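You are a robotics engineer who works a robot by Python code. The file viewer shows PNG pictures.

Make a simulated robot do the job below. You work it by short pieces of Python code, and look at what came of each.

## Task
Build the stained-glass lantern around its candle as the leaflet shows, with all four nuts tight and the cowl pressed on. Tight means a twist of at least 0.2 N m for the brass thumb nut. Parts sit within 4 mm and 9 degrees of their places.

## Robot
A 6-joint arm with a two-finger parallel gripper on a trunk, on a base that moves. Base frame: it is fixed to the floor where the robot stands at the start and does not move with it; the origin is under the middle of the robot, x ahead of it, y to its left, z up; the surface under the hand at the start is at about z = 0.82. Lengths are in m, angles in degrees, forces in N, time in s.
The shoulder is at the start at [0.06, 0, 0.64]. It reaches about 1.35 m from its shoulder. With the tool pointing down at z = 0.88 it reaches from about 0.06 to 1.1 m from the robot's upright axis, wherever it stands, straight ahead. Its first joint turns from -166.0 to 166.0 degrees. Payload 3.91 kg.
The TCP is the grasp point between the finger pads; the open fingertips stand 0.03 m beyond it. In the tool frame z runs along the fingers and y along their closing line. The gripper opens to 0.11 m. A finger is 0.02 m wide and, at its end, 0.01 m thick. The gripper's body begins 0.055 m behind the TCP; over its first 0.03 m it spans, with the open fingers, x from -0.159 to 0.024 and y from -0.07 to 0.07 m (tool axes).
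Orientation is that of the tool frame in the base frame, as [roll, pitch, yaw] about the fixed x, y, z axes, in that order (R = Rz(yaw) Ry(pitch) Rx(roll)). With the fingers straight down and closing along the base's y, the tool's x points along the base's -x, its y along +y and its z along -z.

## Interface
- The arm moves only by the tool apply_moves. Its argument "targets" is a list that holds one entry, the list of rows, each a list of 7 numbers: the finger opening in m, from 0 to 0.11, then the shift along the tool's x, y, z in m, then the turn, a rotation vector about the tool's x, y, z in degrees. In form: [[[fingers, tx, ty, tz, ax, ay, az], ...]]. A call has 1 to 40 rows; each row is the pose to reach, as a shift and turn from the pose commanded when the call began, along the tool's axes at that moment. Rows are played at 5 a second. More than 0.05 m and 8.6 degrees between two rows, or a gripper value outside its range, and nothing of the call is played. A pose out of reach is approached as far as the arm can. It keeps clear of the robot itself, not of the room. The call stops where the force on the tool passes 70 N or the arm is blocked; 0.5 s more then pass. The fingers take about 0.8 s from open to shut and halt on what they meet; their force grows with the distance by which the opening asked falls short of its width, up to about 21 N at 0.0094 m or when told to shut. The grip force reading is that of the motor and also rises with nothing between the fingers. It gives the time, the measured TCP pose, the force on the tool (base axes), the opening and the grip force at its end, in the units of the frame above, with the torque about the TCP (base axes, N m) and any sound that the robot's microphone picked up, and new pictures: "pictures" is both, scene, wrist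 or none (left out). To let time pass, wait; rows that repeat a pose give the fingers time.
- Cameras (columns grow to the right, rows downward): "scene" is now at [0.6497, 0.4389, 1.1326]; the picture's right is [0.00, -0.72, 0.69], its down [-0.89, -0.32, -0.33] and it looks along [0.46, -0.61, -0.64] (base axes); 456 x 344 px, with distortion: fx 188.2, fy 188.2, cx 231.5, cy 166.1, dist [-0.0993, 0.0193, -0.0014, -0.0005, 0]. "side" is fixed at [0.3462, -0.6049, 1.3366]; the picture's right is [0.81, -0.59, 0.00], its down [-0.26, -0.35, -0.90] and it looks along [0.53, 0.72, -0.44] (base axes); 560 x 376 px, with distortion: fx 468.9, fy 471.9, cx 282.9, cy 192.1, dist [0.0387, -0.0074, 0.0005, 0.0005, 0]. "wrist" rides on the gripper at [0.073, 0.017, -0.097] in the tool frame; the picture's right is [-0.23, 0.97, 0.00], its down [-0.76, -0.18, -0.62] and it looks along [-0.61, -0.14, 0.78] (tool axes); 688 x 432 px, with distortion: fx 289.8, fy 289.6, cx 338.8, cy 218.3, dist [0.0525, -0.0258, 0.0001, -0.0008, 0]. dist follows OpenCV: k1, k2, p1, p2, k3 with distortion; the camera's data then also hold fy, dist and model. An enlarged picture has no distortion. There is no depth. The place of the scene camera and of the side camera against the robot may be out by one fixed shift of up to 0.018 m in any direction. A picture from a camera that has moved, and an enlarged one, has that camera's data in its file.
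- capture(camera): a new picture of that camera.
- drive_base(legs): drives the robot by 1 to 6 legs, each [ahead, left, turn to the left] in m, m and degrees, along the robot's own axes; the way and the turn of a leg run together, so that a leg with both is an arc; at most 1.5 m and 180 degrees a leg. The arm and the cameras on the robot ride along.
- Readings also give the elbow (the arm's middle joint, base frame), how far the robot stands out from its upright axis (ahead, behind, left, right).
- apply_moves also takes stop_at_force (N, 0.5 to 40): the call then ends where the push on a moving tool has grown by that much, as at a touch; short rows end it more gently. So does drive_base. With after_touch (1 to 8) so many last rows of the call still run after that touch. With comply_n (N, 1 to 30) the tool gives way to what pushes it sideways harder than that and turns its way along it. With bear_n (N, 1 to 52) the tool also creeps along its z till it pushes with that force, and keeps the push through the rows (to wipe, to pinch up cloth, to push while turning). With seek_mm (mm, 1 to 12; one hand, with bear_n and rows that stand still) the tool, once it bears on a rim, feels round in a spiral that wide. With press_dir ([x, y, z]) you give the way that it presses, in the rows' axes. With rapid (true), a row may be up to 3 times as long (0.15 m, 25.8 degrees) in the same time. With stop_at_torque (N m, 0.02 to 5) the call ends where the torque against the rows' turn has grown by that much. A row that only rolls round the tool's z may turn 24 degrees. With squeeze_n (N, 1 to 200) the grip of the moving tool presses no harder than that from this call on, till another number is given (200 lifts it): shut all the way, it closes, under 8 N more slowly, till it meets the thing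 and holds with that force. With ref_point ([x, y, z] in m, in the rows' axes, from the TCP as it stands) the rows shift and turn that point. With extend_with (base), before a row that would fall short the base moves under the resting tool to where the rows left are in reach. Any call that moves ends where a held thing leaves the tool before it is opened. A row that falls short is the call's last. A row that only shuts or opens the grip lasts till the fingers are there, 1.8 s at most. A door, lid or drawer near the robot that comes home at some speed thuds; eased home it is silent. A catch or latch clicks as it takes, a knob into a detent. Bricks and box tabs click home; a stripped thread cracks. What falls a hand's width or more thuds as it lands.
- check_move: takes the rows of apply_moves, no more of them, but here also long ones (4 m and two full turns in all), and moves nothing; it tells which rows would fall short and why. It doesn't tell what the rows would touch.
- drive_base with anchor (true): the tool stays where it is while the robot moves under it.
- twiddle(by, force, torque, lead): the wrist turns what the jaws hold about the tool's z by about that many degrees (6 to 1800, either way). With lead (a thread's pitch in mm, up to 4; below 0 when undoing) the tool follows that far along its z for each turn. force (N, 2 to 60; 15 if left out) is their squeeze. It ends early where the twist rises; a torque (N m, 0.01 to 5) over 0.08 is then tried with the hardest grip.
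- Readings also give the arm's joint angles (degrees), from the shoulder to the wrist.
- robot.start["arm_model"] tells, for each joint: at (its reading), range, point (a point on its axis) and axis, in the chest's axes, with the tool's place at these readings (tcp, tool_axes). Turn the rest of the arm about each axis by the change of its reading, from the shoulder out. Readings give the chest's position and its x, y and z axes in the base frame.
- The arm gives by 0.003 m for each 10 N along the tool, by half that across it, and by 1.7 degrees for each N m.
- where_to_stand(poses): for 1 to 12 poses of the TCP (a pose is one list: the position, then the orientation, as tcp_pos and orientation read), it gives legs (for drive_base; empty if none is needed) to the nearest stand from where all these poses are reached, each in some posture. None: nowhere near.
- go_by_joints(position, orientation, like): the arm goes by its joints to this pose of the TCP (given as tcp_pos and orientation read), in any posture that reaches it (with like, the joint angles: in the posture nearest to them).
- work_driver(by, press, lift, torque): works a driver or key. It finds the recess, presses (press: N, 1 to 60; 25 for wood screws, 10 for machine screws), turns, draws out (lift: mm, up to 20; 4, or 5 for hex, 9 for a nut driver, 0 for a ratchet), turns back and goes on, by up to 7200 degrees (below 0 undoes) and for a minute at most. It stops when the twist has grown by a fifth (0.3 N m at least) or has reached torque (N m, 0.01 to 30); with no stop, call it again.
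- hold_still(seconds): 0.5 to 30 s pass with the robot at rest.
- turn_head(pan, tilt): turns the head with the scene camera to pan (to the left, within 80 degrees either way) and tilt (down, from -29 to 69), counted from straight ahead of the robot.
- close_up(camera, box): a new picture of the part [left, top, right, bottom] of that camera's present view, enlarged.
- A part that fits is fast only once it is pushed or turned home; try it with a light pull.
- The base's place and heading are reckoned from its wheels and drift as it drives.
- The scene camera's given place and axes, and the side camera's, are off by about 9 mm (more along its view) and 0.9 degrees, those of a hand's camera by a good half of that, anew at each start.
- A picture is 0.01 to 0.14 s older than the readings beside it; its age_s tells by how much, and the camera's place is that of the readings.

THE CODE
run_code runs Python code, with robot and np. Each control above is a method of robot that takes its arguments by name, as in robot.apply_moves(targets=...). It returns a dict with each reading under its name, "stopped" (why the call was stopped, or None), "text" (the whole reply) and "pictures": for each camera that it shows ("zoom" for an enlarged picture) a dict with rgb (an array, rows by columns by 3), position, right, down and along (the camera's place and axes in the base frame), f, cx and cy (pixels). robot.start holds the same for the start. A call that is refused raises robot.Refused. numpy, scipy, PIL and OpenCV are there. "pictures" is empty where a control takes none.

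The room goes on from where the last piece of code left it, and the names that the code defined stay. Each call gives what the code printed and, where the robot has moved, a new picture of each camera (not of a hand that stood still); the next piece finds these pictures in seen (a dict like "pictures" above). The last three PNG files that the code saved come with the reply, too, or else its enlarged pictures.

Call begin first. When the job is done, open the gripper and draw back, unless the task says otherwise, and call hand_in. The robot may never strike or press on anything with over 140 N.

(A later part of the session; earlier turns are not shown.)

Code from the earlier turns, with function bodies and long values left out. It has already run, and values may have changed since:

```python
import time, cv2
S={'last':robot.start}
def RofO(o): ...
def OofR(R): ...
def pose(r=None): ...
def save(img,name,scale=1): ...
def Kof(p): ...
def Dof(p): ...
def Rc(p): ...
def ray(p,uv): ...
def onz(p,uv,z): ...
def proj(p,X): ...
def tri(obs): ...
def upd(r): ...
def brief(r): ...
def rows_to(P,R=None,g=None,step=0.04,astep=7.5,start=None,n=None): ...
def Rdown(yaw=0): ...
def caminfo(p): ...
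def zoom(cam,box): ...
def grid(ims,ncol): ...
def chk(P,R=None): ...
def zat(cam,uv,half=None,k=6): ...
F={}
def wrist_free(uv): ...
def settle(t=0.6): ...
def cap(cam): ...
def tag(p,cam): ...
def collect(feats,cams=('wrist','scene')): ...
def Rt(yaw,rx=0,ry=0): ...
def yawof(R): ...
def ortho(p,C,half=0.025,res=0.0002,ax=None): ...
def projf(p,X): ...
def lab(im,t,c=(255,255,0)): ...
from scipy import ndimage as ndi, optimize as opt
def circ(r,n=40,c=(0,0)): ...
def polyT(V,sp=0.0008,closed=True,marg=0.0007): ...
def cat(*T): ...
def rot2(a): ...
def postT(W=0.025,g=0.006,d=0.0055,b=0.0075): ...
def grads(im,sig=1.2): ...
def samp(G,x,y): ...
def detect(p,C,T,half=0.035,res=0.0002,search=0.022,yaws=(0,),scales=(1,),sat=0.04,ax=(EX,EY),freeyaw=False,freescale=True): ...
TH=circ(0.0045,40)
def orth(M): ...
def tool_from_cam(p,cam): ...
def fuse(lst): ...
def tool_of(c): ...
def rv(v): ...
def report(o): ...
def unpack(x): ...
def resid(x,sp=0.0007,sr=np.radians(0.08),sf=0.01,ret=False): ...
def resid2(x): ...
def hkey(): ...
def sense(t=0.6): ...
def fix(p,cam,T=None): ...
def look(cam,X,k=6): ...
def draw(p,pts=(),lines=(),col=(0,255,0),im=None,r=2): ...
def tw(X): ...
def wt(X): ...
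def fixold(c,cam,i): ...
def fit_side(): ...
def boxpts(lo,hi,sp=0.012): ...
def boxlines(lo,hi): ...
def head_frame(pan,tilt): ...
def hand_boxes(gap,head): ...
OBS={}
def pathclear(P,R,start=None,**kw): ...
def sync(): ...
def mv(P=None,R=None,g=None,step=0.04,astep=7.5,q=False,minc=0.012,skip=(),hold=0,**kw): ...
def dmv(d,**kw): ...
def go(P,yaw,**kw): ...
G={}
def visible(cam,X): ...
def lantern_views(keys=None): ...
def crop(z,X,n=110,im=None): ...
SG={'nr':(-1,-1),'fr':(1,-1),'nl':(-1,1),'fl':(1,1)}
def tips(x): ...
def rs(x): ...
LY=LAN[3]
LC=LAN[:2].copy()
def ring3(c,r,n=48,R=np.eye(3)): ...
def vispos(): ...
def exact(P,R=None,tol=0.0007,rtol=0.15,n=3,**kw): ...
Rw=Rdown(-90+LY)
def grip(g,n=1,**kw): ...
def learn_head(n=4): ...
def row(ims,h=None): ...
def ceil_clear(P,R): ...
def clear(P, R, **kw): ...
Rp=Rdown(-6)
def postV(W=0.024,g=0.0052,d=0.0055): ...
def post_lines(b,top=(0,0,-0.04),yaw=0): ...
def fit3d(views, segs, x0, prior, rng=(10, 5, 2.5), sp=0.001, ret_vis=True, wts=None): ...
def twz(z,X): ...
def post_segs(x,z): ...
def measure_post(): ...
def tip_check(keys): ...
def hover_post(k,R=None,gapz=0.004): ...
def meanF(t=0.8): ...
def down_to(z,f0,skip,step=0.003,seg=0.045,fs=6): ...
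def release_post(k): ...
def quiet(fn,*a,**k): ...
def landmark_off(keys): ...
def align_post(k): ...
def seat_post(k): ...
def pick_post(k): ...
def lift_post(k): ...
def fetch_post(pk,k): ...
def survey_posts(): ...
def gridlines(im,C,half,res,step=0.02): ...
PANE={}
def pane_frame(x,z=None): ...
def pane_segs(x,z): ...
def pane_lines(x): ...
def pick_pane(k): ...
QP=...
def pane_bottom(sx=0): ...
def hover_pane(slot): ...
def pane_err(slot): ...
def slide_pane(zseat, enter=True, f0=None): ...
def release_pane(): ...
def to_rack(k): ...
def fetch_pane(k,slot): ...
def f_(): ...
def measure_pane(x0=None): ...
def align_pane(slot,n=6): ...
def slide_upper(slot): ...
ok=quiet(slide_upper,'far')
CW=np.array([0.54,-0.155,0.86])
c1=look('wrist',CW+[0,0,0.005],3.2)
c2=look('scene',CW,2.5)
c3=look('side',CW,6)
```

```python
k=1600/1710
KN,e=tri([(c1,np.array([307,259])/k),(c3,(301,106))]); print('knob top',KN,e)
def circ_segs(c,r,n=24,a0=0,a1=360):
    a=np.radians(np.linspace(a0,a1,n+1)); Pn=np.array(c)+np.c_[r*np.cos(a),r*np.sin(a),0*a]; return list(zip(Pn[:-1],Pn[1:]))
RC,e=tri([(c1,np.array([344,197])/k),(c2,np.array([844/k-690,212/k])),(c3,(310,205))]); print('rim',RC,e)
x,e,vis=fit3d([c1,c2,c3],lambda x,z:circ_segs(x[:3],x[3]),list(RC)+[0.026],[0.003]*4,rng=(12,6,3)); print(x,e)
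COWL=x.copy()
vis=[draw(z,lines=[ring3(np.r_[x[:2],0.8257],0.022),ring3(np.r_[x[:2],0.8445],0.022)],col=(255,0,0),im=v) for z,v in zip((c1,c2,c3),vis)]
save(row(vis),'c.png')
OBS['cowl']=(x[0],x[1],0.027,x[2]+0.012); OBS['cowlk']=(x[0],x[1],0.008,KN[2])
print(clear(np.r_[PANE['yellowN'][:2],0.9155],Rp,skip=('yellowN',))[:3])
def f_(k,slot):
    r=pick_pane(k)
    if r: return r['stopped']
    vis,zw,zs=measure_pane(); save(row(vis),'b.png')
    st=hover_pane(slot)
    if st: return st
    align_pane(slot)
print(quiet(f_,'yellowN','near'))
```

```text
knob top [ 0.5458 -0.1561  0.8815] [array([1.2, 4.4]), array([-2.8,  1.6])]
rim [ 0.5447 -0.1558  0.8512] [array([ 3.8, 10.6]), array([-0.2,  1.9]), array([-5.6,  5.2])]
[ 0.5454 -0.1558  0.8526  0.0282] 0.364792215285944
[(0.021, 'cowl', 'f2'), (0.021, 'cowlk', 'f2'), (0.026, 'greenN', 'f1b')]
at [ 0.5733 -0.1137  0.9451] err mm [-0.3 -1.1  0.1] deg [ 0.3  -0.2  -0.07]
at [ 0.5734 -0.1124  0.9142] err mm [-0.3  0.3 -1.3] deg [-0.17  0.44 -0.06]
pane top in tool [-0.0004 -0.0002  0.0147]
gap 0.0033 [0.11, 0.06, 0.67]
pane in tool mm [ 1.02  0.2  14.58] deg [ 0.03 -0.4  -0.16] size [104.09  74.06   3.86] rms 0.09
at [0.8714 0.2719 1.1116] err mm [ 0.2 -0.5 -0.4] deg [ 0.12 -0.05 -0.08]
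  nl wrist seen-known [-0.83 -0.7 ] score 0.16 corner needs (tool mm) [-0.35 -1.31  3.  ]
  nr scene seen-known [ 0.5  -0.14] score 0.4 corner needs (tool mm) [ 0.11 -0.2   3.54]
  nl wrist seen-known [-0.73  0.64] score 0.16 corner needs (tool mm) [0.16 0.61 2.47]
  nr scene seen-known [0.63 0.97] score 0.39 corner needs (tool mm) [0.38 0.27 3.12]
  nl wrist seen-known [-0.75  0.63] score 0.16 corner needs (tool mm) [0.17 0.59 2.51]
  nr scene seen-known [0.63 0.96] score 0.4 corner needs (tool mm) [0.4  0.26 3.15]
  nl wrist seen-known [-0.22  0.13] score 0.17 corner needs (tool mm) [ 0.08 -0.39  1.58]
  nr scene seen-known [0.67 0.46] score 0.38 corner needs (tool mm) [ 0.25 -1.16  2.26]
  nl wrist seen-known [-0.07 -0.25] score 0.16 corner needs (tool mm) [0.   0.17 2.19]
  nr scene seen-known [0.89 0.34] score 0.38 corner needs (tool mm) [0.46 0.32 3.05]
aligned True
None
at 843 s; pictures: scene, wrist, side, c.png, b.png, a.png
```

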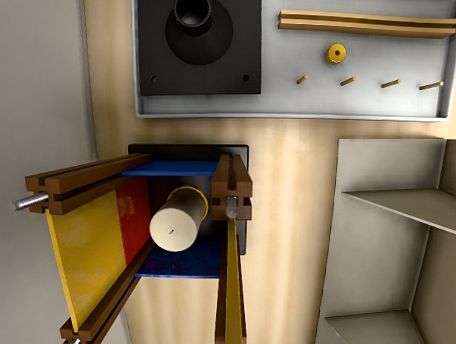

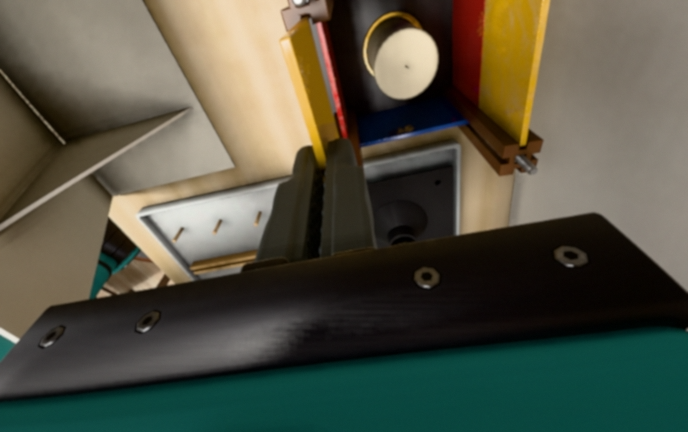

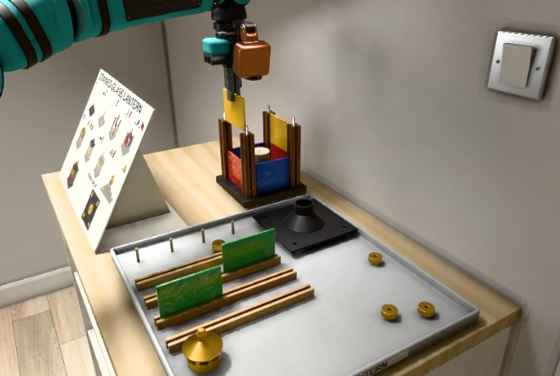

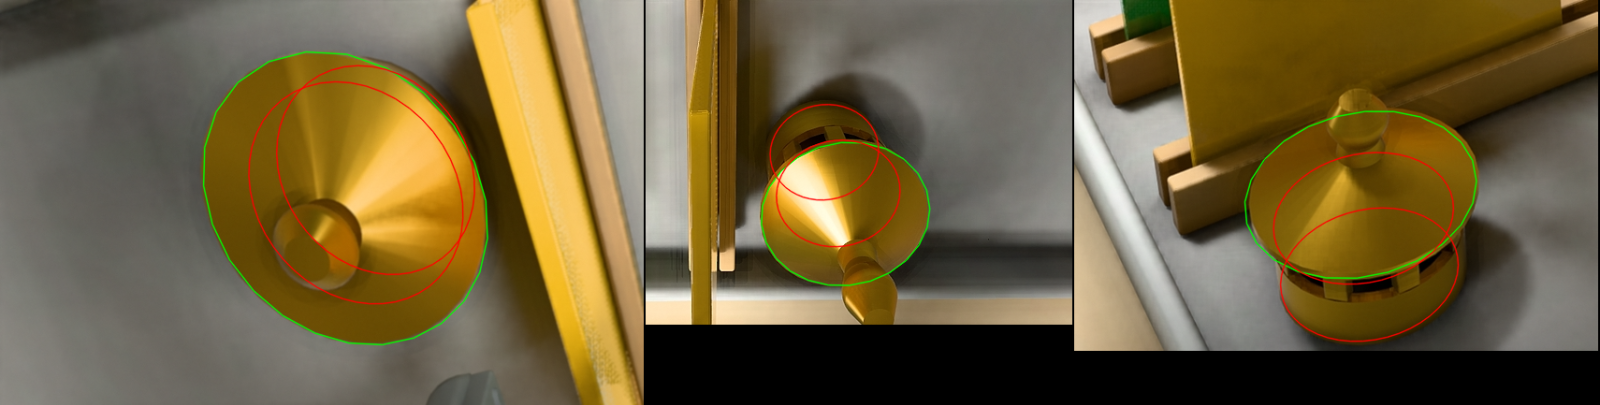

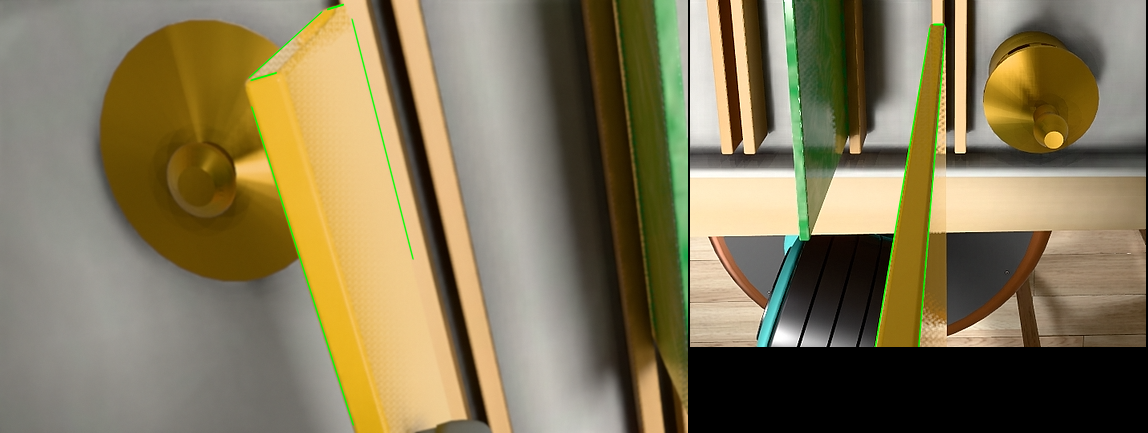

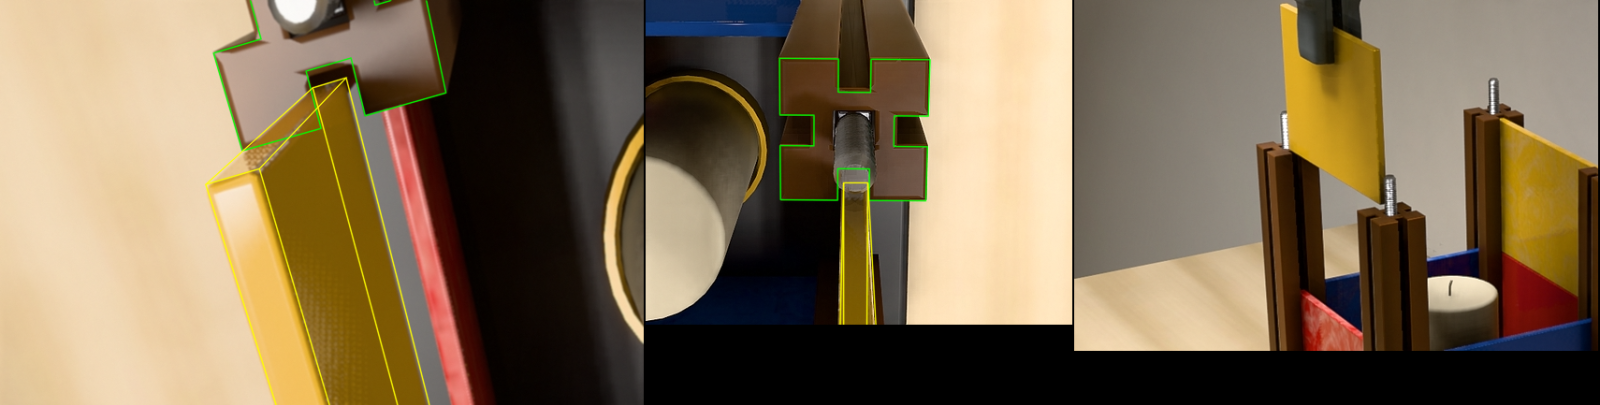

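```python
ok=quiet(slide_upper,'near'); print(ok)
if ok: print(quiet(fetch_pane,'greenF','left'))
```

```text
entered to 0.9813 f [0.05 0.01 0.18]
edge z 0.9568 f [ 0.05 -0.02  0.72] 
edge z 0.9327 f [-0.06  0.22  0.18] 
edge z 0.9177 f [0.18 0.55 0.  ] 
clock:859.7 | tcp_pos:[0.8715, 0.2726, 1.0041] | orientation:[180.0, -0.2, 83.5] | wrist_force:[0.1, 0.4, -0.3] | moment:[-0.03, 0.01, -0.01] | finger_gap:0.0033 | grasp_force:21.0 | stopped: stopped in row 7: the force on the tool changed by as much as was asked; the commanded pose now lies on the row's line, as far along as the tool got
   > stopped in row 7: the force on the tool changed by as much as was asked; the commanded pose now lies on the row's line, as far along as the tool got
edge z 0.9163 f [-0.06  0.28  0.58] stop
True
at [ 0.7128 -0.0173  0.9459] err mm [-1.1  0.3  0.9] deg [-0.07 -0.14 -0.08]
at [ 0.7147 -0.0173  0.9159] err mm [0.8 0.3 0.4] deg [-0.    0.38 -0.13]
pane top in tool [ 0.0007 -0.0003  0.0164]
gap 0.0031 [0.34, -0.07, 0.53]
pane in tool mm [ 0.88  0.09 15.69] deg [ 0.23 -0.33 -0.22] size [104.09  74.     3.79] rms 0.1
at [0.9382 0.3243 1.1127] err mm [-0.4 -1.4  0.7] deg [-0.11  0.23  0.11]
  nl wrist seen-known [-1.09 -0.75] score 0.13 corner needs (tool mm) [1.97 1.57 3.48]
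  fl scene seen-known [-0.22 -0.16] score 0.33 corner needs (tool mm) [1.15 1.77 3.76]
  nl wrist seen-known [-0.43 -0.56] score 0.13 corner needs (tool mm) [0.2  0.39 3.35]
  fl scene seen-known [-0.23 -0.01] score 0.3 corner needs (tool mm) [0.04 0.6  3.6 ]
  nl wrist seen-known [-0.48 -0.77] score 0.13 corner needs (tool mm) [0.23 0.18 3.35]
  fl scene seen-known [-0.23 -0.02] score 0.31 corner needs (tool mm) [0.04 0.59 3.6 ]
  nl wrist seen-known [-0.48 -0.77] score 0.13 corner needs (tool mm) [0.23 0.18 3.35]
  fl scene seen-known [-0.23 -0.01] score 0.31 corner needs (tool mm) [0.04 0.6  3.6 ]
  nl wrist seen-known [-0.4  -0.55] score 0.16 corner needs (tool mm) [ 0.32 -0.71  3.51]
  fl scene seen-known [-0.05  0.16] score 0.34 corner needs (tool mm) [ 0.02 -0.58  3.74]
  nl wrist seen-known [ 0.14 -0.45] score 0.13 corner needs (tool mm) [0.24 0.03 3.91]
  fl scene seen-known [0.36 0.25] score 0.32 corner needs (tool mm) [0.08 0.26 4.13]
aligned True
None
at 899 s; pictures: scene, wrist, side, b.png, a.png
```

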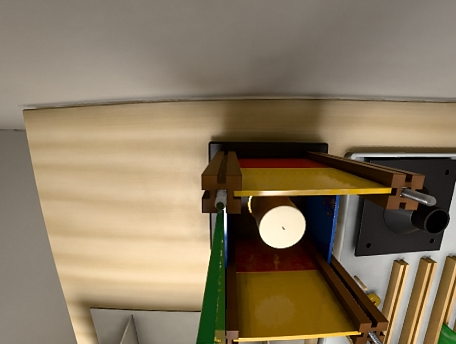

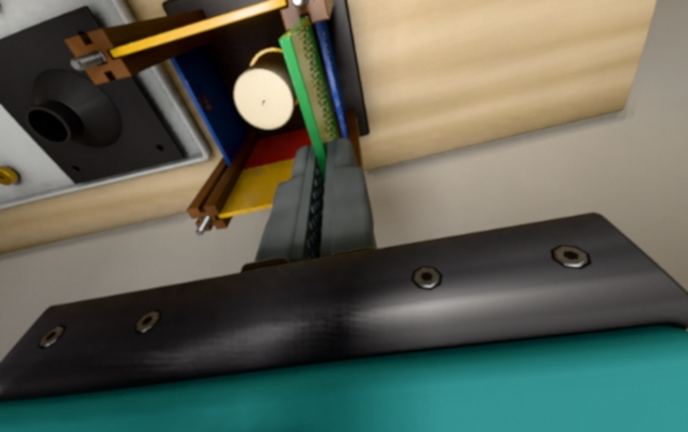

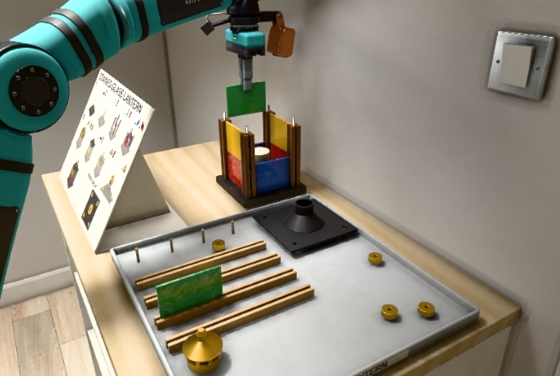

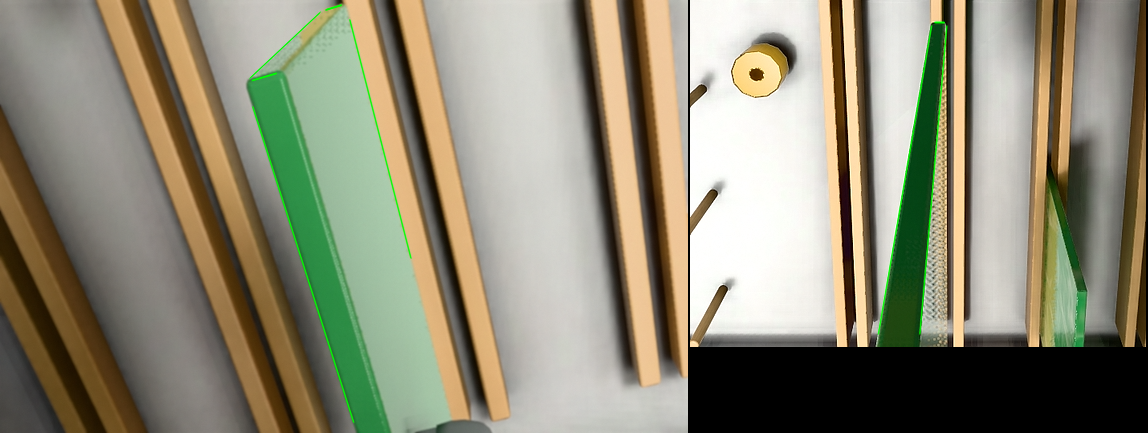

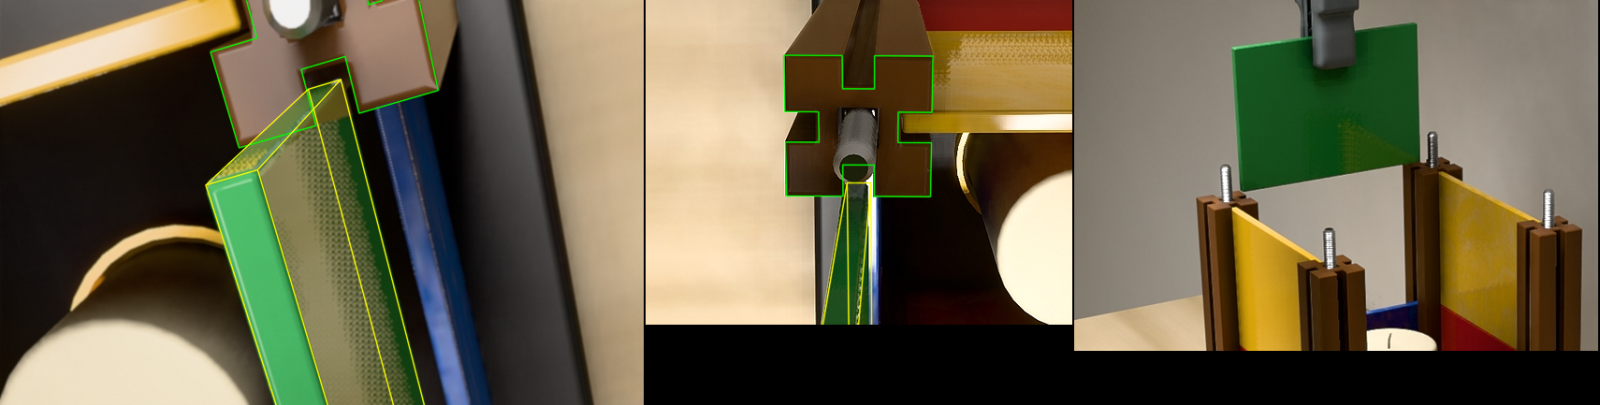

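```python
ok=quiet(slide_upper,'left'); print(ok)
if ok: print(quiet(fetch_pane,'greenN','right'))
```

```text
entered to 0.981 f [ 0.25 -0.27  0.33]
edge z 0.958 f [0.27 0.01 0.1 ] 
edge z 0.9331 f [ 0.3  -0.11  0.47] 
edge z 0.9194 f [0.36 0.23 0.26] 
clock:916.0 | tcp_pos:[0.9377, 0.3262, 1.0054] | orientation:[-179.8, -0.2, 173.4] | wrist_force:[0.2, -0.2, 0.3] | moment:[0.02, 0.02, 0.05] | finger_gap:0.0031 | grasp_force:21.5 | stopped: stopped in row 9: the force on the tool changed by as much as was asked; the commanded pose now lies on the row's line, as far along as the tool got
   > stopped in row 9: the force on the tool changed by as much as was asked; the commanded pose now lies on the row's line, as far along as the tool got
edge z 0.9158 f [0.12 0.09 0.06] stop
True
at [ 0.5784 -0.0595  0.9441] err mm [-0.9 -1.3 -0.9] deg [ 0.04  0.01 -0.08]
at [ 0.5802 -0.059   0.9157] err mm [ 1.  -0.7  0.2] deg [ 0.04 -0.02 -0.04]
pane top in tool [0.001  0.0006 0.0162]
gap 0.0033 [0.08, 0.2, 0.02]
pane in tool mm [ 1.82 -0.01 15.1 ] deg [ 0.22 -0.22 -0.01] size [103.97  74.02   3.9 ] rms 0.09
at [0.9247 0.2062 1.1114] err mm [-0.9 -0.  -0.6] deg [ 0.26 -0.12  0.17]
  nr wrist seen-known [-0.02  0.49] score 0.15 corner needs (tool mm) [-0.27  0.42  3.13]
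  fr scene seen-known [-0.72  0.01] score 0.25 corner needs (tool mm) [ 0.11 -0.41  3.69]
aligned True
None
at 949 s; pictures: scene, wrist, side, b.png, a.png
```

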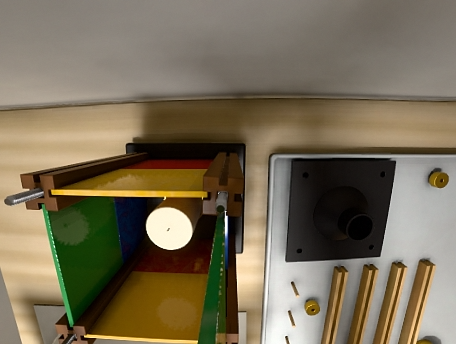

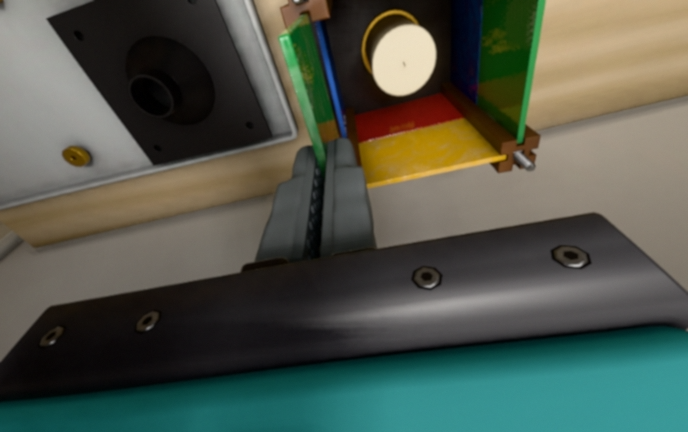

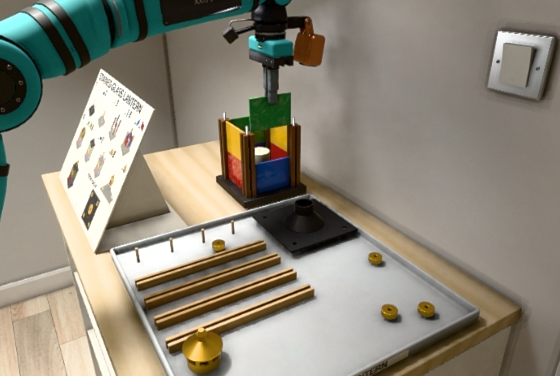

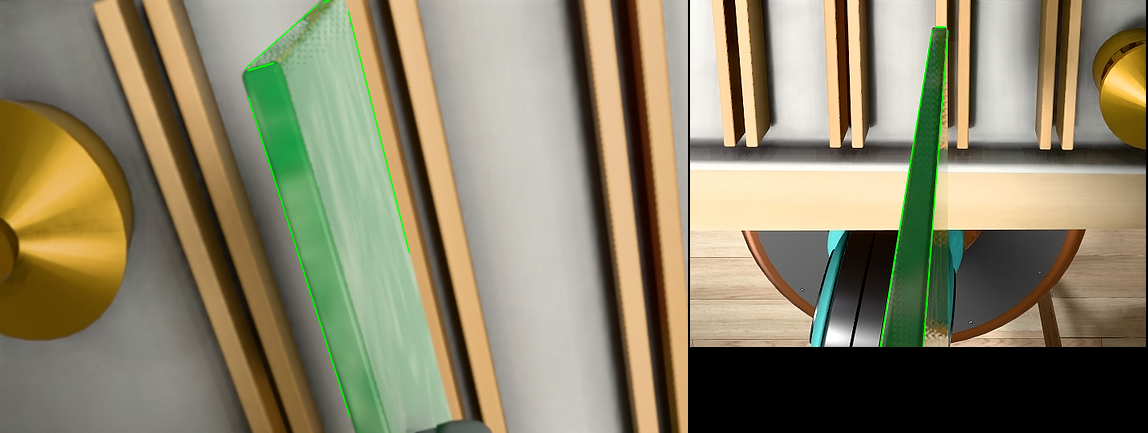

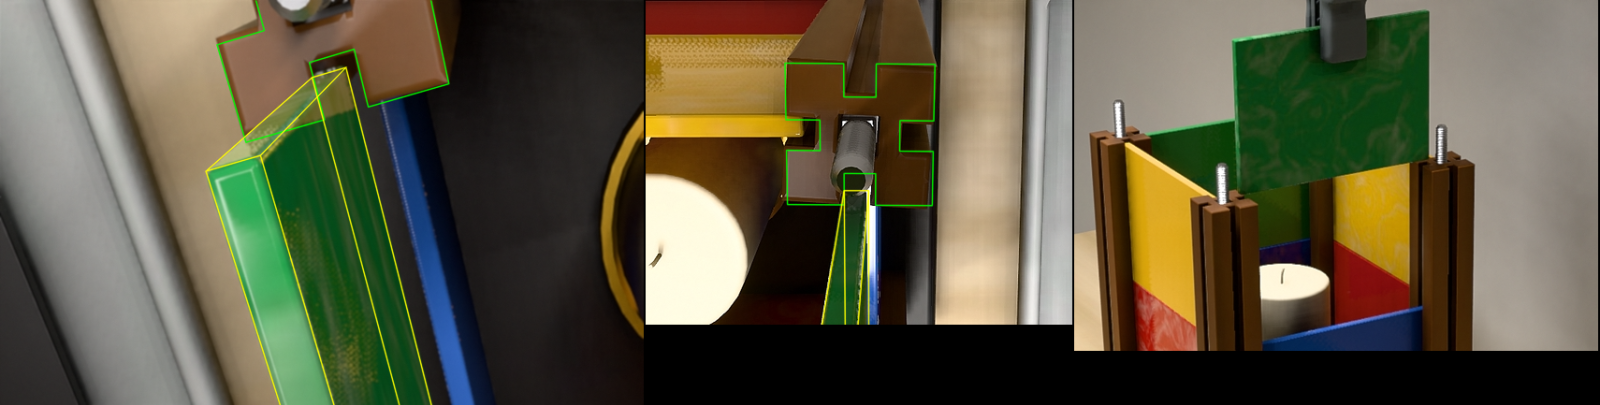

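```python
ok=quiet(slide_upper,'right'); print(ok)
if ok:
    mv([0.88,0.10,1.085],q=True); go([0.83,0.07,1.08],-96,q=True); mv([0.885,0.075,1.03],q=True); sense()
    RFC=np.mean([F[k] for k in('H1','H2','H3','H4')],0); d=(F['H4']-F['H1'])+(F['H3']-F['H2']); RY=np.degrees(np.arctan2(d[1],d[0])); print(RFC,RY)
    CH=RFC+[0,0,0.04]
    r1=look('wrist',CH,4); r2=look('scene',CH,3); r3=look('side',CH-[0,0,0.015],6)
    save(row([r1['rgb'],r2['rgb']]),'a.png')
    e1=np.cross(r3['along'],[0,0,1]);e1/=np.linalg.norm(e1)
    def ruler(z,C,half,res=0.0002):
        dv=np.array(C)-z['position']; e1=np.cross(dv,[0,0,1]);e1/=np.linalg.norm(e1)
        im=ortho(z,C,half,res,ax=(e1,np.array([0,0,-1.]))); n=im.shape[1]//2
        for zz in np.arange(np.ceil((C[2]-half[1])/0.005)*0.005,C[2]+half[1],0.005):
            y=int(round((C[2]+half[1]-zz)/res)); cv2.line(im,(n-4,y),(n+4,y),(255,0,0)); cv2.line(im,(0,y),(10,y),(255,0,0)); cv2.putText(im,f'{zz:.3f}',(12,y+4),0,0.4,(255,0,0))
        return im
    save(row([ruler(r3,RFC+[0,0,0.015],(0.07,0.05)),look('side',np.r_[LC,0.925],3.8)['rgb']]),'b.png')
```

```text
entered to 0.9825 f [-0.13  0.07  0.  ]
edge z 0.9573 f [-0.08 -0.16  0.08] 
edge z 0.9347 f [-0.01  0.37 -0.02] 
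edge z 0.9197 f [-0.04 -0.22  0.32] 
clock:967.2 | tcp_pos:[0.9248, 0.2068, 1.0058] | orientation:[179.7, 0.1, 173.4] | wrist_force:[0.2, 1.1, -0.4] | moment:[-0.01, -0.01, 0.02] | finger_gap:0.0033 | grasp_force:20.9 | stopped: stopped in row 9: the force on the tool changed by as much as was asked; the commanded pose now lies on the row's line, as far along as the tool got
   > stopped in row 9: the force on the tool changed by as much as was asked; the commanded pose now lies on the row's line, as far along as the tool got
edge z 0.9168 f [-0.4  -0.19 -0.18] stop
True
[0.8854 0.0388 0.8425] -6.072123421790539
at 981 s; pictures: scene, wrist, side, a.png, b.png
```

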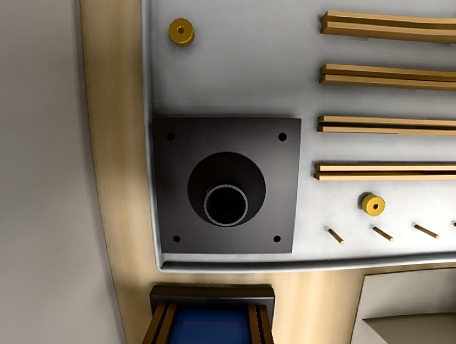

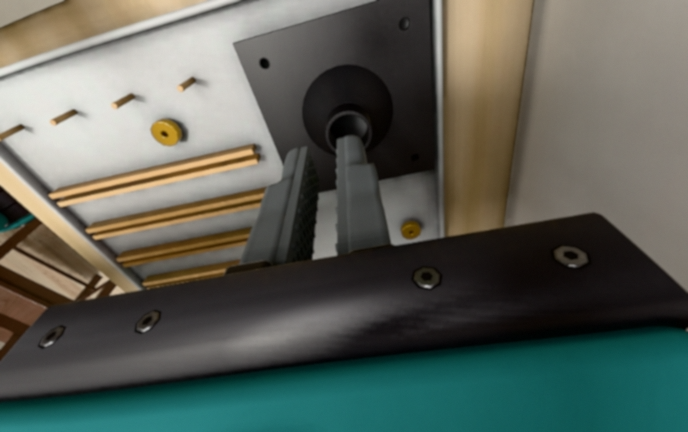

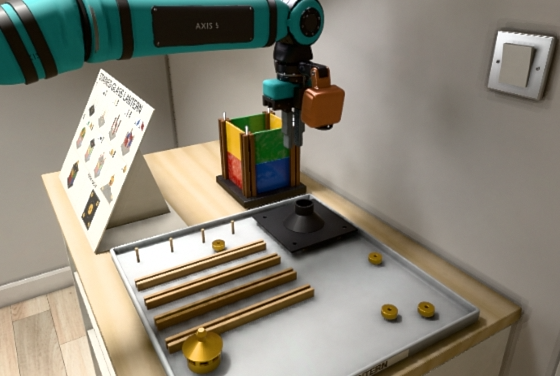

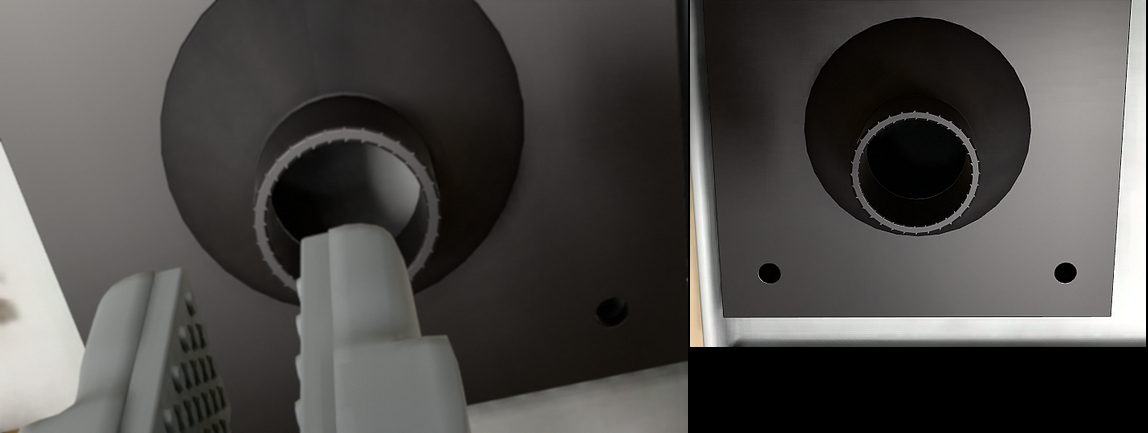

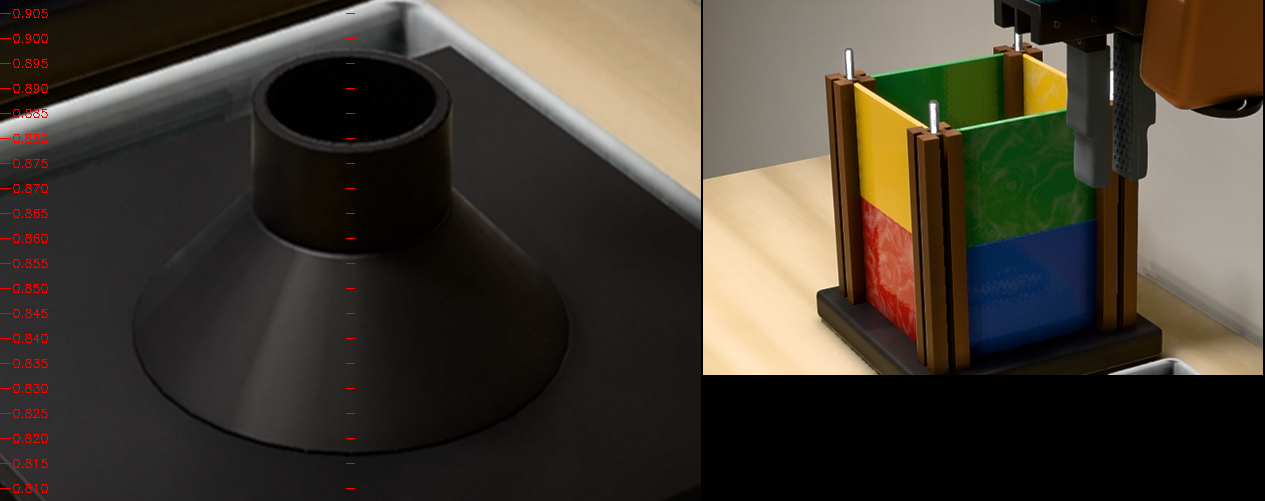

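```python
for j,(a,b) in enumerate([('fl','fr'),('nl','nr'),('nl','fl'),('nr','fr')]):
    for i,t in enumerate(np.linspace(0.1,0.9,9)): X=QP[a]*t+QP[b]*(1-t); OBS[f'W{j}_{i}']=(X[0],X[1],0.003,0.991)
Rr=Rdown(-90+RY)
def f_():
    mv(np.r_[RFC[:2],0.95],Rr,g=0.056,q=True)
    exact(np.r_[RFC[:2],0.94],Rr,tol=0.0007,n=2)
    r=mv(np.r_[RFC[:2],0.9005],Rr,skip=('chim',),minc=0.006,stop_at_force=4,q=True)
    if r['stopped']: return r['stopped']
    exact(np.r_[RFC[:2],0.9005],Rr,tol=0.0007,n=2,skip=('chim',),minc=0.006)
    grip(0.045); r=grip(0.0,2); print('gap',r['finger_gap'],r['mean force']); sense(); S['roof0']=wt(RFC); print('roof centre in tool',S['roof0'])
    del OBS['chim']
    r=dmv([0,0,0.03],minc=None,step=0.004,stop_at_force=15,q=True)
    if r['stopped']: return r['stopped']
    print('weight',meanF(1.0),S['last']['moment'])
    S['held']=((-0.081,-0.081,0.013),(0.081,0.081,0.066))
    mv(np.r_[S['C'][0][:2],1.10],minc=0.01,q=True,step=0.02)
print(quiet(f_))
def measure_roof():
    sense(); obs=[];vis=[]; P,R=S['T']; c=S['roof0']
    for sx in(1,-1):
        for sy in(1,-1):
            X=tw(c+[0.06*sx,0.06*sy,0])
            for cam in('wrist','scene'):
                if visible(cam,X):
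                    z=look(cam,X,5); d=detect(z,X,TH,half=0.012,res=0.0001,search=0.004,scales=(0.95,1,1.05),ax=(R[:,0],R[:,1]),sat=0.02)
                    print(sx,sy,cam,((wt(d['X'])-wt(X))*1000).round(2),round(d['scale'],2),round(d['score'],2)); vis.append(lab(d['vis'],f'{sx} {sy} {cam}'))
                    if d['score']>0.3: obs.append((np.array([0.06*sx,0.06*sy,0]),z,d['uv']))
    def rs(x): return np.r_[np.concatenate([(projf(z,tw(x[:3]+rv(x[3:])@h))-uv)*((tw(c+h)-z['position'])@z['along'])/z['f']/0.0002 for h,z,uv in obs]),(x[:3]-c)/0.002,x[3:]/0.01]
    o=opt.least_squares(rs,np.r_[c,0,0,0],x_scale=0.001); print('roof in tool',(o.x[:3]*1000).round(2),np.degrees(o.x[3:]).round(2),o.fun.round(1)); S['rx']=o.x
    return vis
vis=measure_roof(); save(row(vis),'b.png')
save(look('side',tw([0,0,0.05]),3.5)['rgb'],'a.png',1.5)
```

```text
at [0.8863 0.0386 0.9401] err mm [ 0.9 -0.3  0.1] deg [-0.27 -0.06 -0.1 ]
at [0.8862 0.0393 0.9012] err mm [0.8 0.4 0.7] deg [-0.26 -0.01  0.01]
gap 0.0398 [0.0, -0.12, 0.41]
roof centre in tool [-0.0002 -0.0006  0.0592]
weight [-0.09 -0.26 -3.46] [-0.01, 0.02, 0.01]
None
1 -1 wrist [0.09 0.51 0.  ] 1.01 0.61
-1 1 wrist [0.2  0.54 0.  ] 1.0 0.41
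-1 1 scene [-0.03  0.55 -0.  ] 0.98 0.52
-1 -1 wrist [-1.45  0.9  -0.  ] 0.94 0.18
-1 -1 scene [-0.19  0.96  0.  ] 0.97 0.58
roof in tool [-0.1   0.   59.21] [-0.14  0.24 -0.01] [ 0.2  0.2  0.1  0.1  0.3  0.2  0.   0.2  0.   0.3  0.  -0.2  0.4 -0. ]
at 998 s; pictures: scene, wrist, side, b.png, a.png
```

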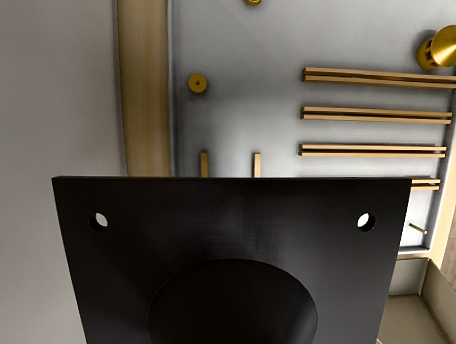

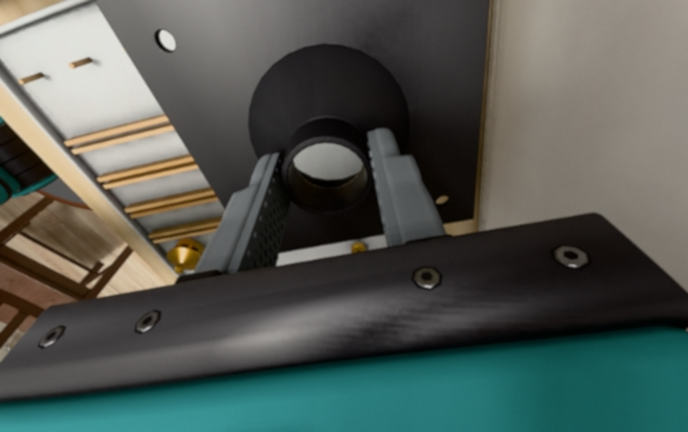

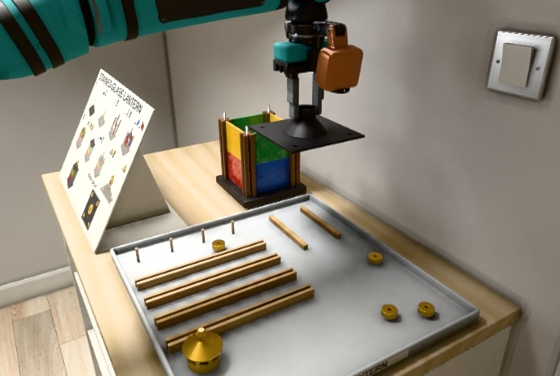

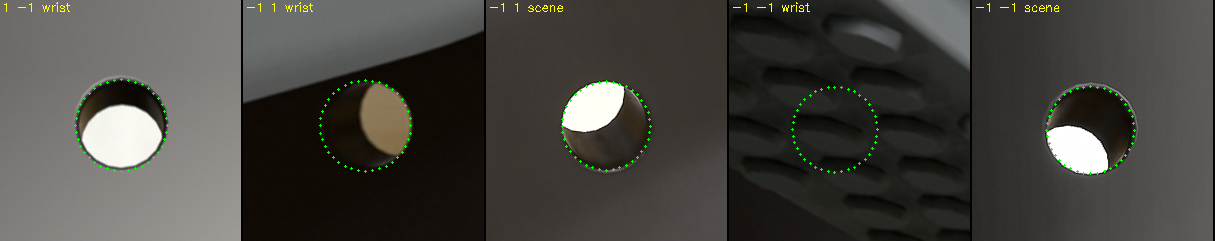

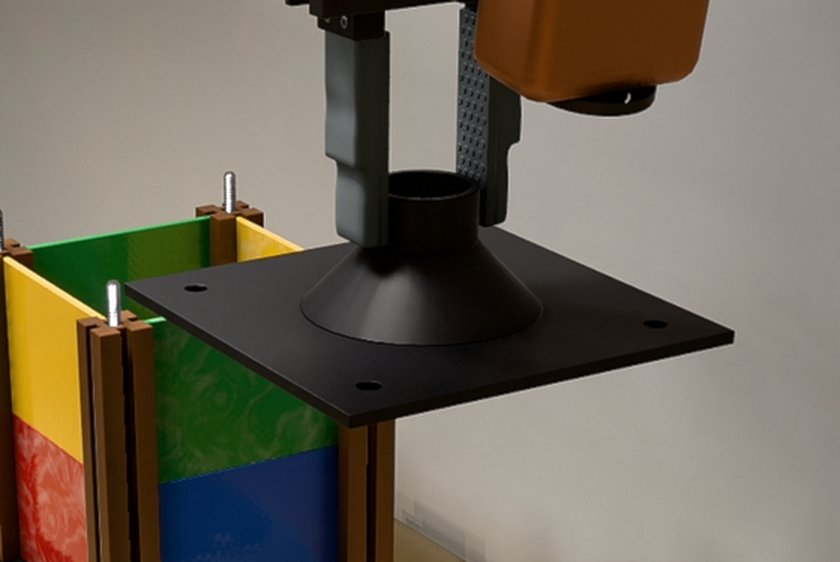

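```python
x=S['rx']; Rroof=rv(x[3:]); Rtg=Rw@Rroof.T
Ptg=np.r_[LC,1.0094+0.003+0.005]-Rtg@x[:3]; print(Ptg)
def roof_err():
    E=[]
    for k,(a,b) in SG.items():
        h=np.array([0.06*b,0.06*a,0.005]); E.append(G[k]-tw(x[:3]+Rroof@h))
    E=np.array(E); print('tip - hole mm\n',(E*1000).round(1)); return E
def f_():
    mv(np.r_[Ptg[:2],1.10],Rtg,q=True,step=0.02)
    exact(np.r_[Ptg[:2],1.09],Rtg,n=1,minc=0.004)
    mv(Ptg,Rtg,minc=0.0,q=True,stop_at_force=4)
    exact(Ptg,Rtg,tol=0.0006,rtol=0.3,n=3,minc=-0.002); roof_err()
quiet(f_)
z=look('side',np.r_[LC,1.01],5)
save(draw(z,lines=[[G[k]+[0,0,0.012],G[k]-[0,0,0.018]] for k in SG]),'a.png',2)
```

```text
[0.9314 0.2662 1.0766]
at [0.9308 0.266  1.0904] err mm [-0.6 -0.2  0.4] deg [-0.2   0.14 -0.28]
at [0.9305 0.2662 1.0772] err mm [-0.9 -0.   0.6] deg [-0.05  0.2   0.15]
tip - hole mm
 [[ 0.9  0.2 -3.9]
 [ 1.  -0.1 -3.5]
 [ 1.2  0.2 -3.7]
 [ 1.3 -0.1 -3.3]]
at 1009 s; pictures: scene, wrist, side, a.png
```

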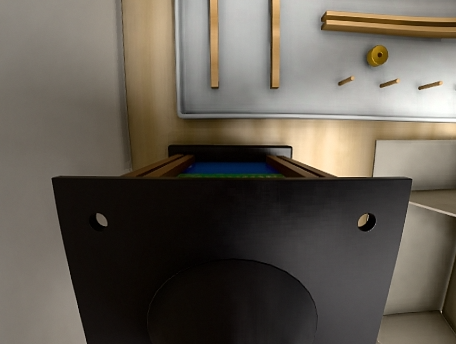

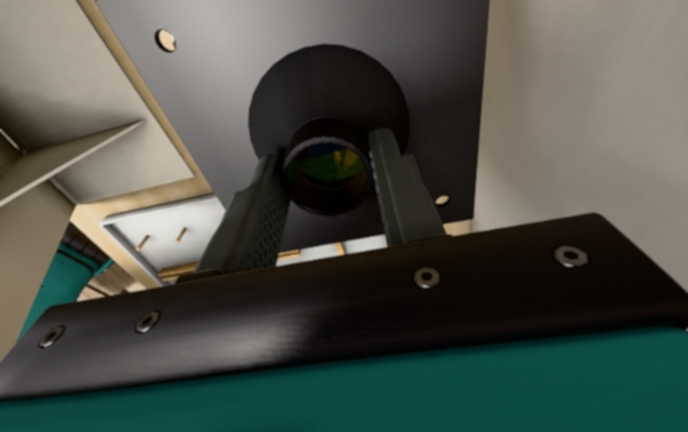

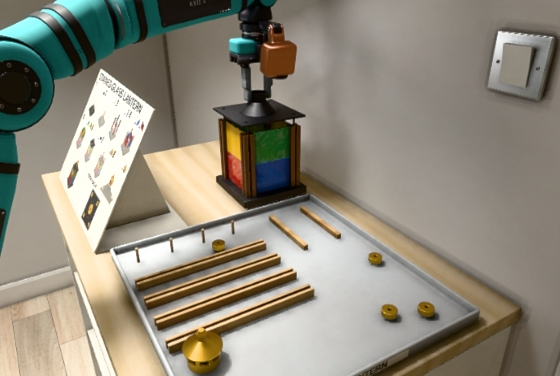

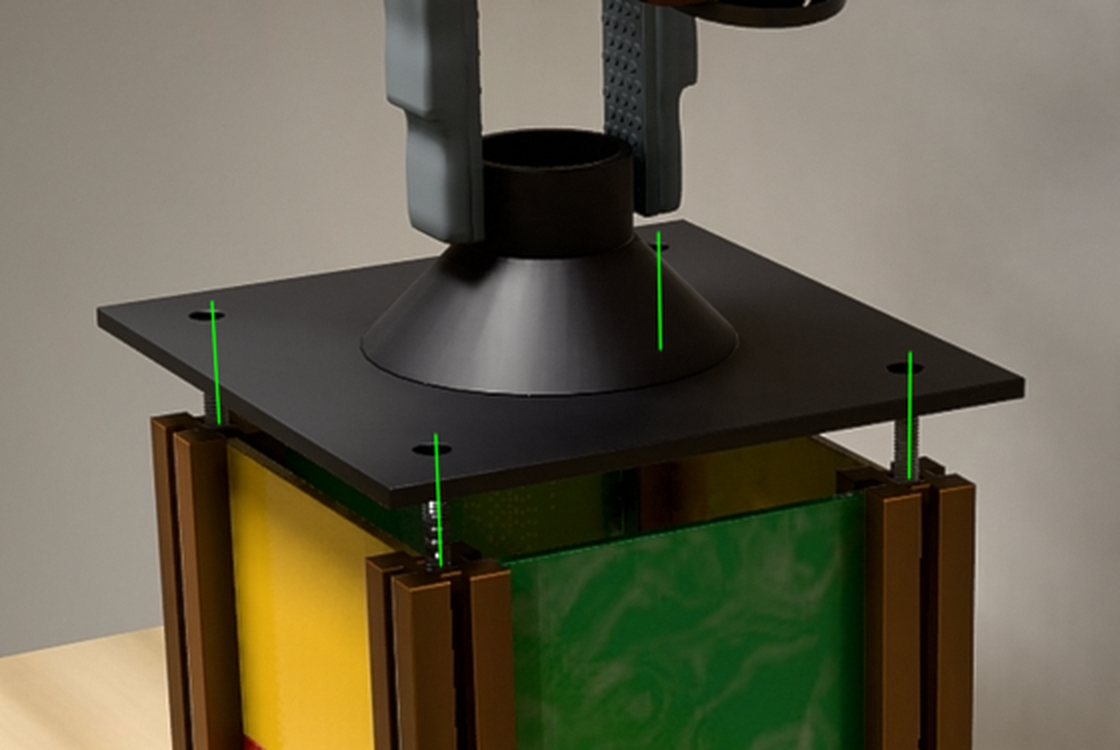

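```python
f0=meanF(1.0); S['held']=None
dmv([0.0007,0,0],minc=None,q=True)
r=dmv([0,0,-0.012],step=0.001,minc=None,stop_at_force=4,q=True); f=meanF()-f0; print(f); sense(); roof_err()
if not r['stopped']:
    r=dmv([0,0,-0.013],step=0.0008,minc=None,stop_at_force=5,q=True); print(meanF()-f0); sense(); roof_err()
z=look('side',np.r_[LC,1.0],5); save(z['rgb'],'a.png',1.6)
```

```text
[ 0.46 -0.33 -0.12]
tip - hole mm
 [[-0.7  0.9  7.7]
 [-0.7  0.5  8. ]
 [-0.4  0.9  7.7]
 [-0.4  0.6  8.1]]
clock:1018.4 | tcp_pos:[0.9324, 0.2654, 1.0545] | orientation:[-180.0, 0.3, 83.4] | wrist_force:[-0.2, -0.8, -0.6] | moment:[0.07, -0.13, 0.02] | finger_gap:0.0398 | grasp_force:20.6 | stopped: stopped in row 17: the force on the tool changed by as much as was asked; the commanded pose now lies on the row's line, as far along as the tool got
   > joints allow a turn about the tool's z of: [60.0, -280.0]
   > stops so far: 1
   > stopped in row 17: the force on the tool changed by as much as was asked; the commanded pose now lies on the row's line, as far along as the tool got
[-0.4  -0.31  1.99]
tip - hole mm
 [[-0.8  1.3 18.3]
 [-0.8  0.9 18.1]
 [-0.4  1.3 18.3]
 [-0.4  0.9 18.1]]
at 1020 s; pictures: scene, wrist, side, a.png
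```

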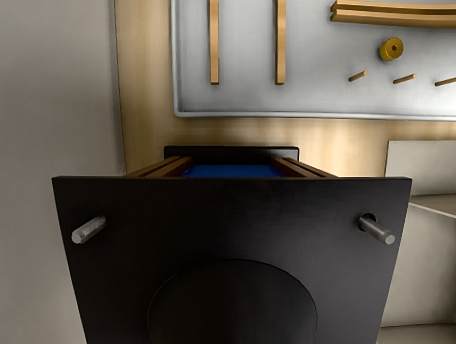

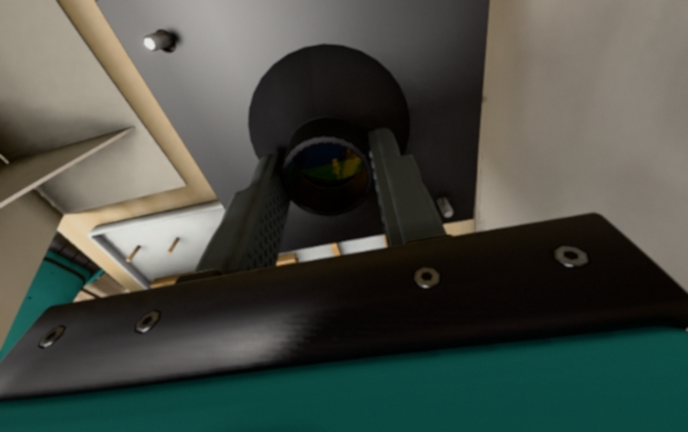

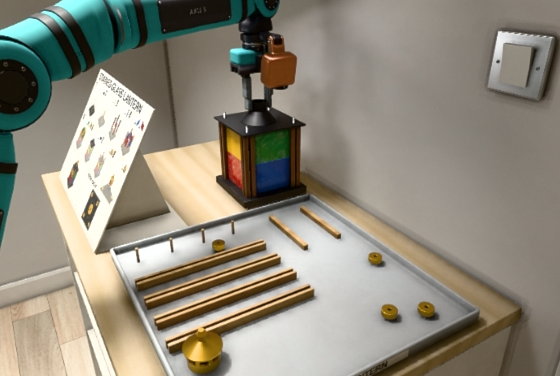

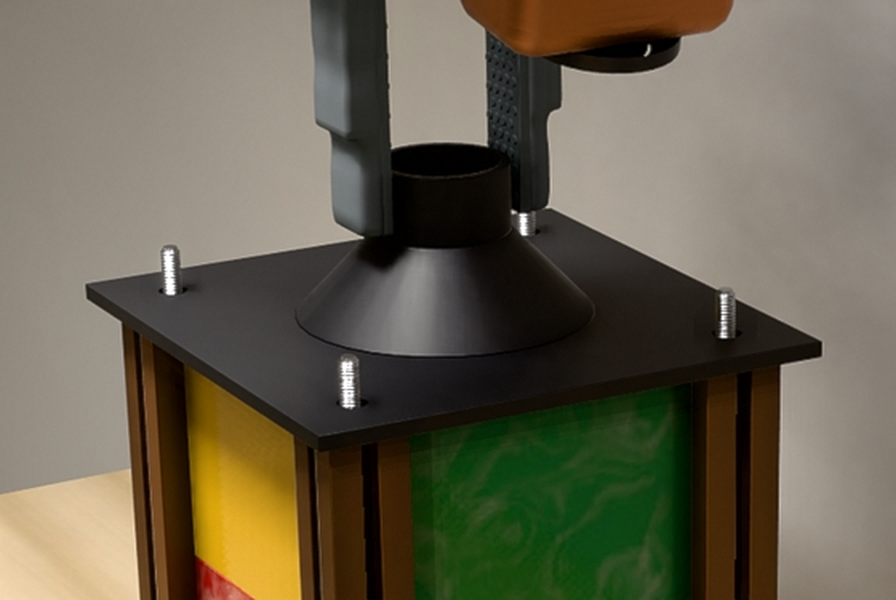

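```python
def f_():
    sync(); grip(0.047,2); grip(0.06); dmv([0,0,0.05],minc=None,q=True,step=0.01)
quiet(f_)
for k in list(OBS):
    if k[0] in 'WQ' or k=='candle': del OBS[k]
OBS['chim']=(LC[0],LC[1],0.02,1.041); OBS['cone']=(LC[0],LC[1],0.033,1.021)
for i,a in enumerate(np.linspace(-0.06,0.06,5)):
    for j,b in enumerate(np.linspace(-0.06,0.06,5)): X=LC+rot2(LY)@[a,b]; OBS[f'roof_{i}{j}']=(X[0],X[1],0.027,0.996)
mv(np.r_[LC[0],LC[1]+0.02,1.12],Rw,q=True,g=0.04); sense(); o1,vis=tip_check(list(SG)); save(row(vis),'a.png')
for k in SG:
    for h in [(-45,15),(-79,20),(45,15),(79,20)]:
        ok=[y for y in range(-155,181,5) if clear(np.r_[G[k][:2],1.031],Rdown(y),gap=0.034,head=h,skip=('R'+k,'roof'))[0][0]>=0.008]
        rs_=[];
        for y in ok:
            if rs_ and y-rs_[-1][1]==5: rs_[-1][1]=y
            else: rs_.append([y,y])
        print(k,h,rs_)
```

```text
tip nr wrist [0.08 0.11 0.  ] 1.09 0.6
 tip nr scene [0.26 0.04 0.  ] 1.07 0.57
 tip fr wrist [0.19 0.12 0.  ] 1.1 0.69
 tip fr scene [ 0.47 -0.17  0.  ] 1.17 0.51
 tip nl wrist [0.04 0.16 0.  ] 1.08 0.71
 tip nl scene [ 0.3  -0.06  0.  ] 0.99 0.48
 tip fl scene [ 0.36 -0.06  0.  ] 0.98 0.39
nr (-45, 15) [[-155, 180]]
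nr (-79, 20) [[-155, 180]]
nr (45, 15) [[-155, 180]]
nr (79, 20) [[-155, 180]]
fr (-45, 15) [[-125, -65], [100, 140]]
fr (-79, 20) [[-125, -65], [105, 140]]
fr (45, 15) [[-125, -110], [55, 140]]
fr (79, 20) [[-125, -115], [55, 140]]
nl (-45, 15) [[-155, 180]]
nl (-79, 20) [[-155, 180]]
nl (45, 15) [[-155, 180]]
nl (79, 20) [[-155, 180]]
fl (-45, 15) [[-120, -70], [100, 135]]
fl (-79, 20) [[-120, -70], [105, 135]]
fl (45, 15) [[-120, -115], [55, 135]]
fl (79, 20) [[-120, -120], [55, 135]]
at 1025 s; pictures: scene, wrist, side, a.png
```

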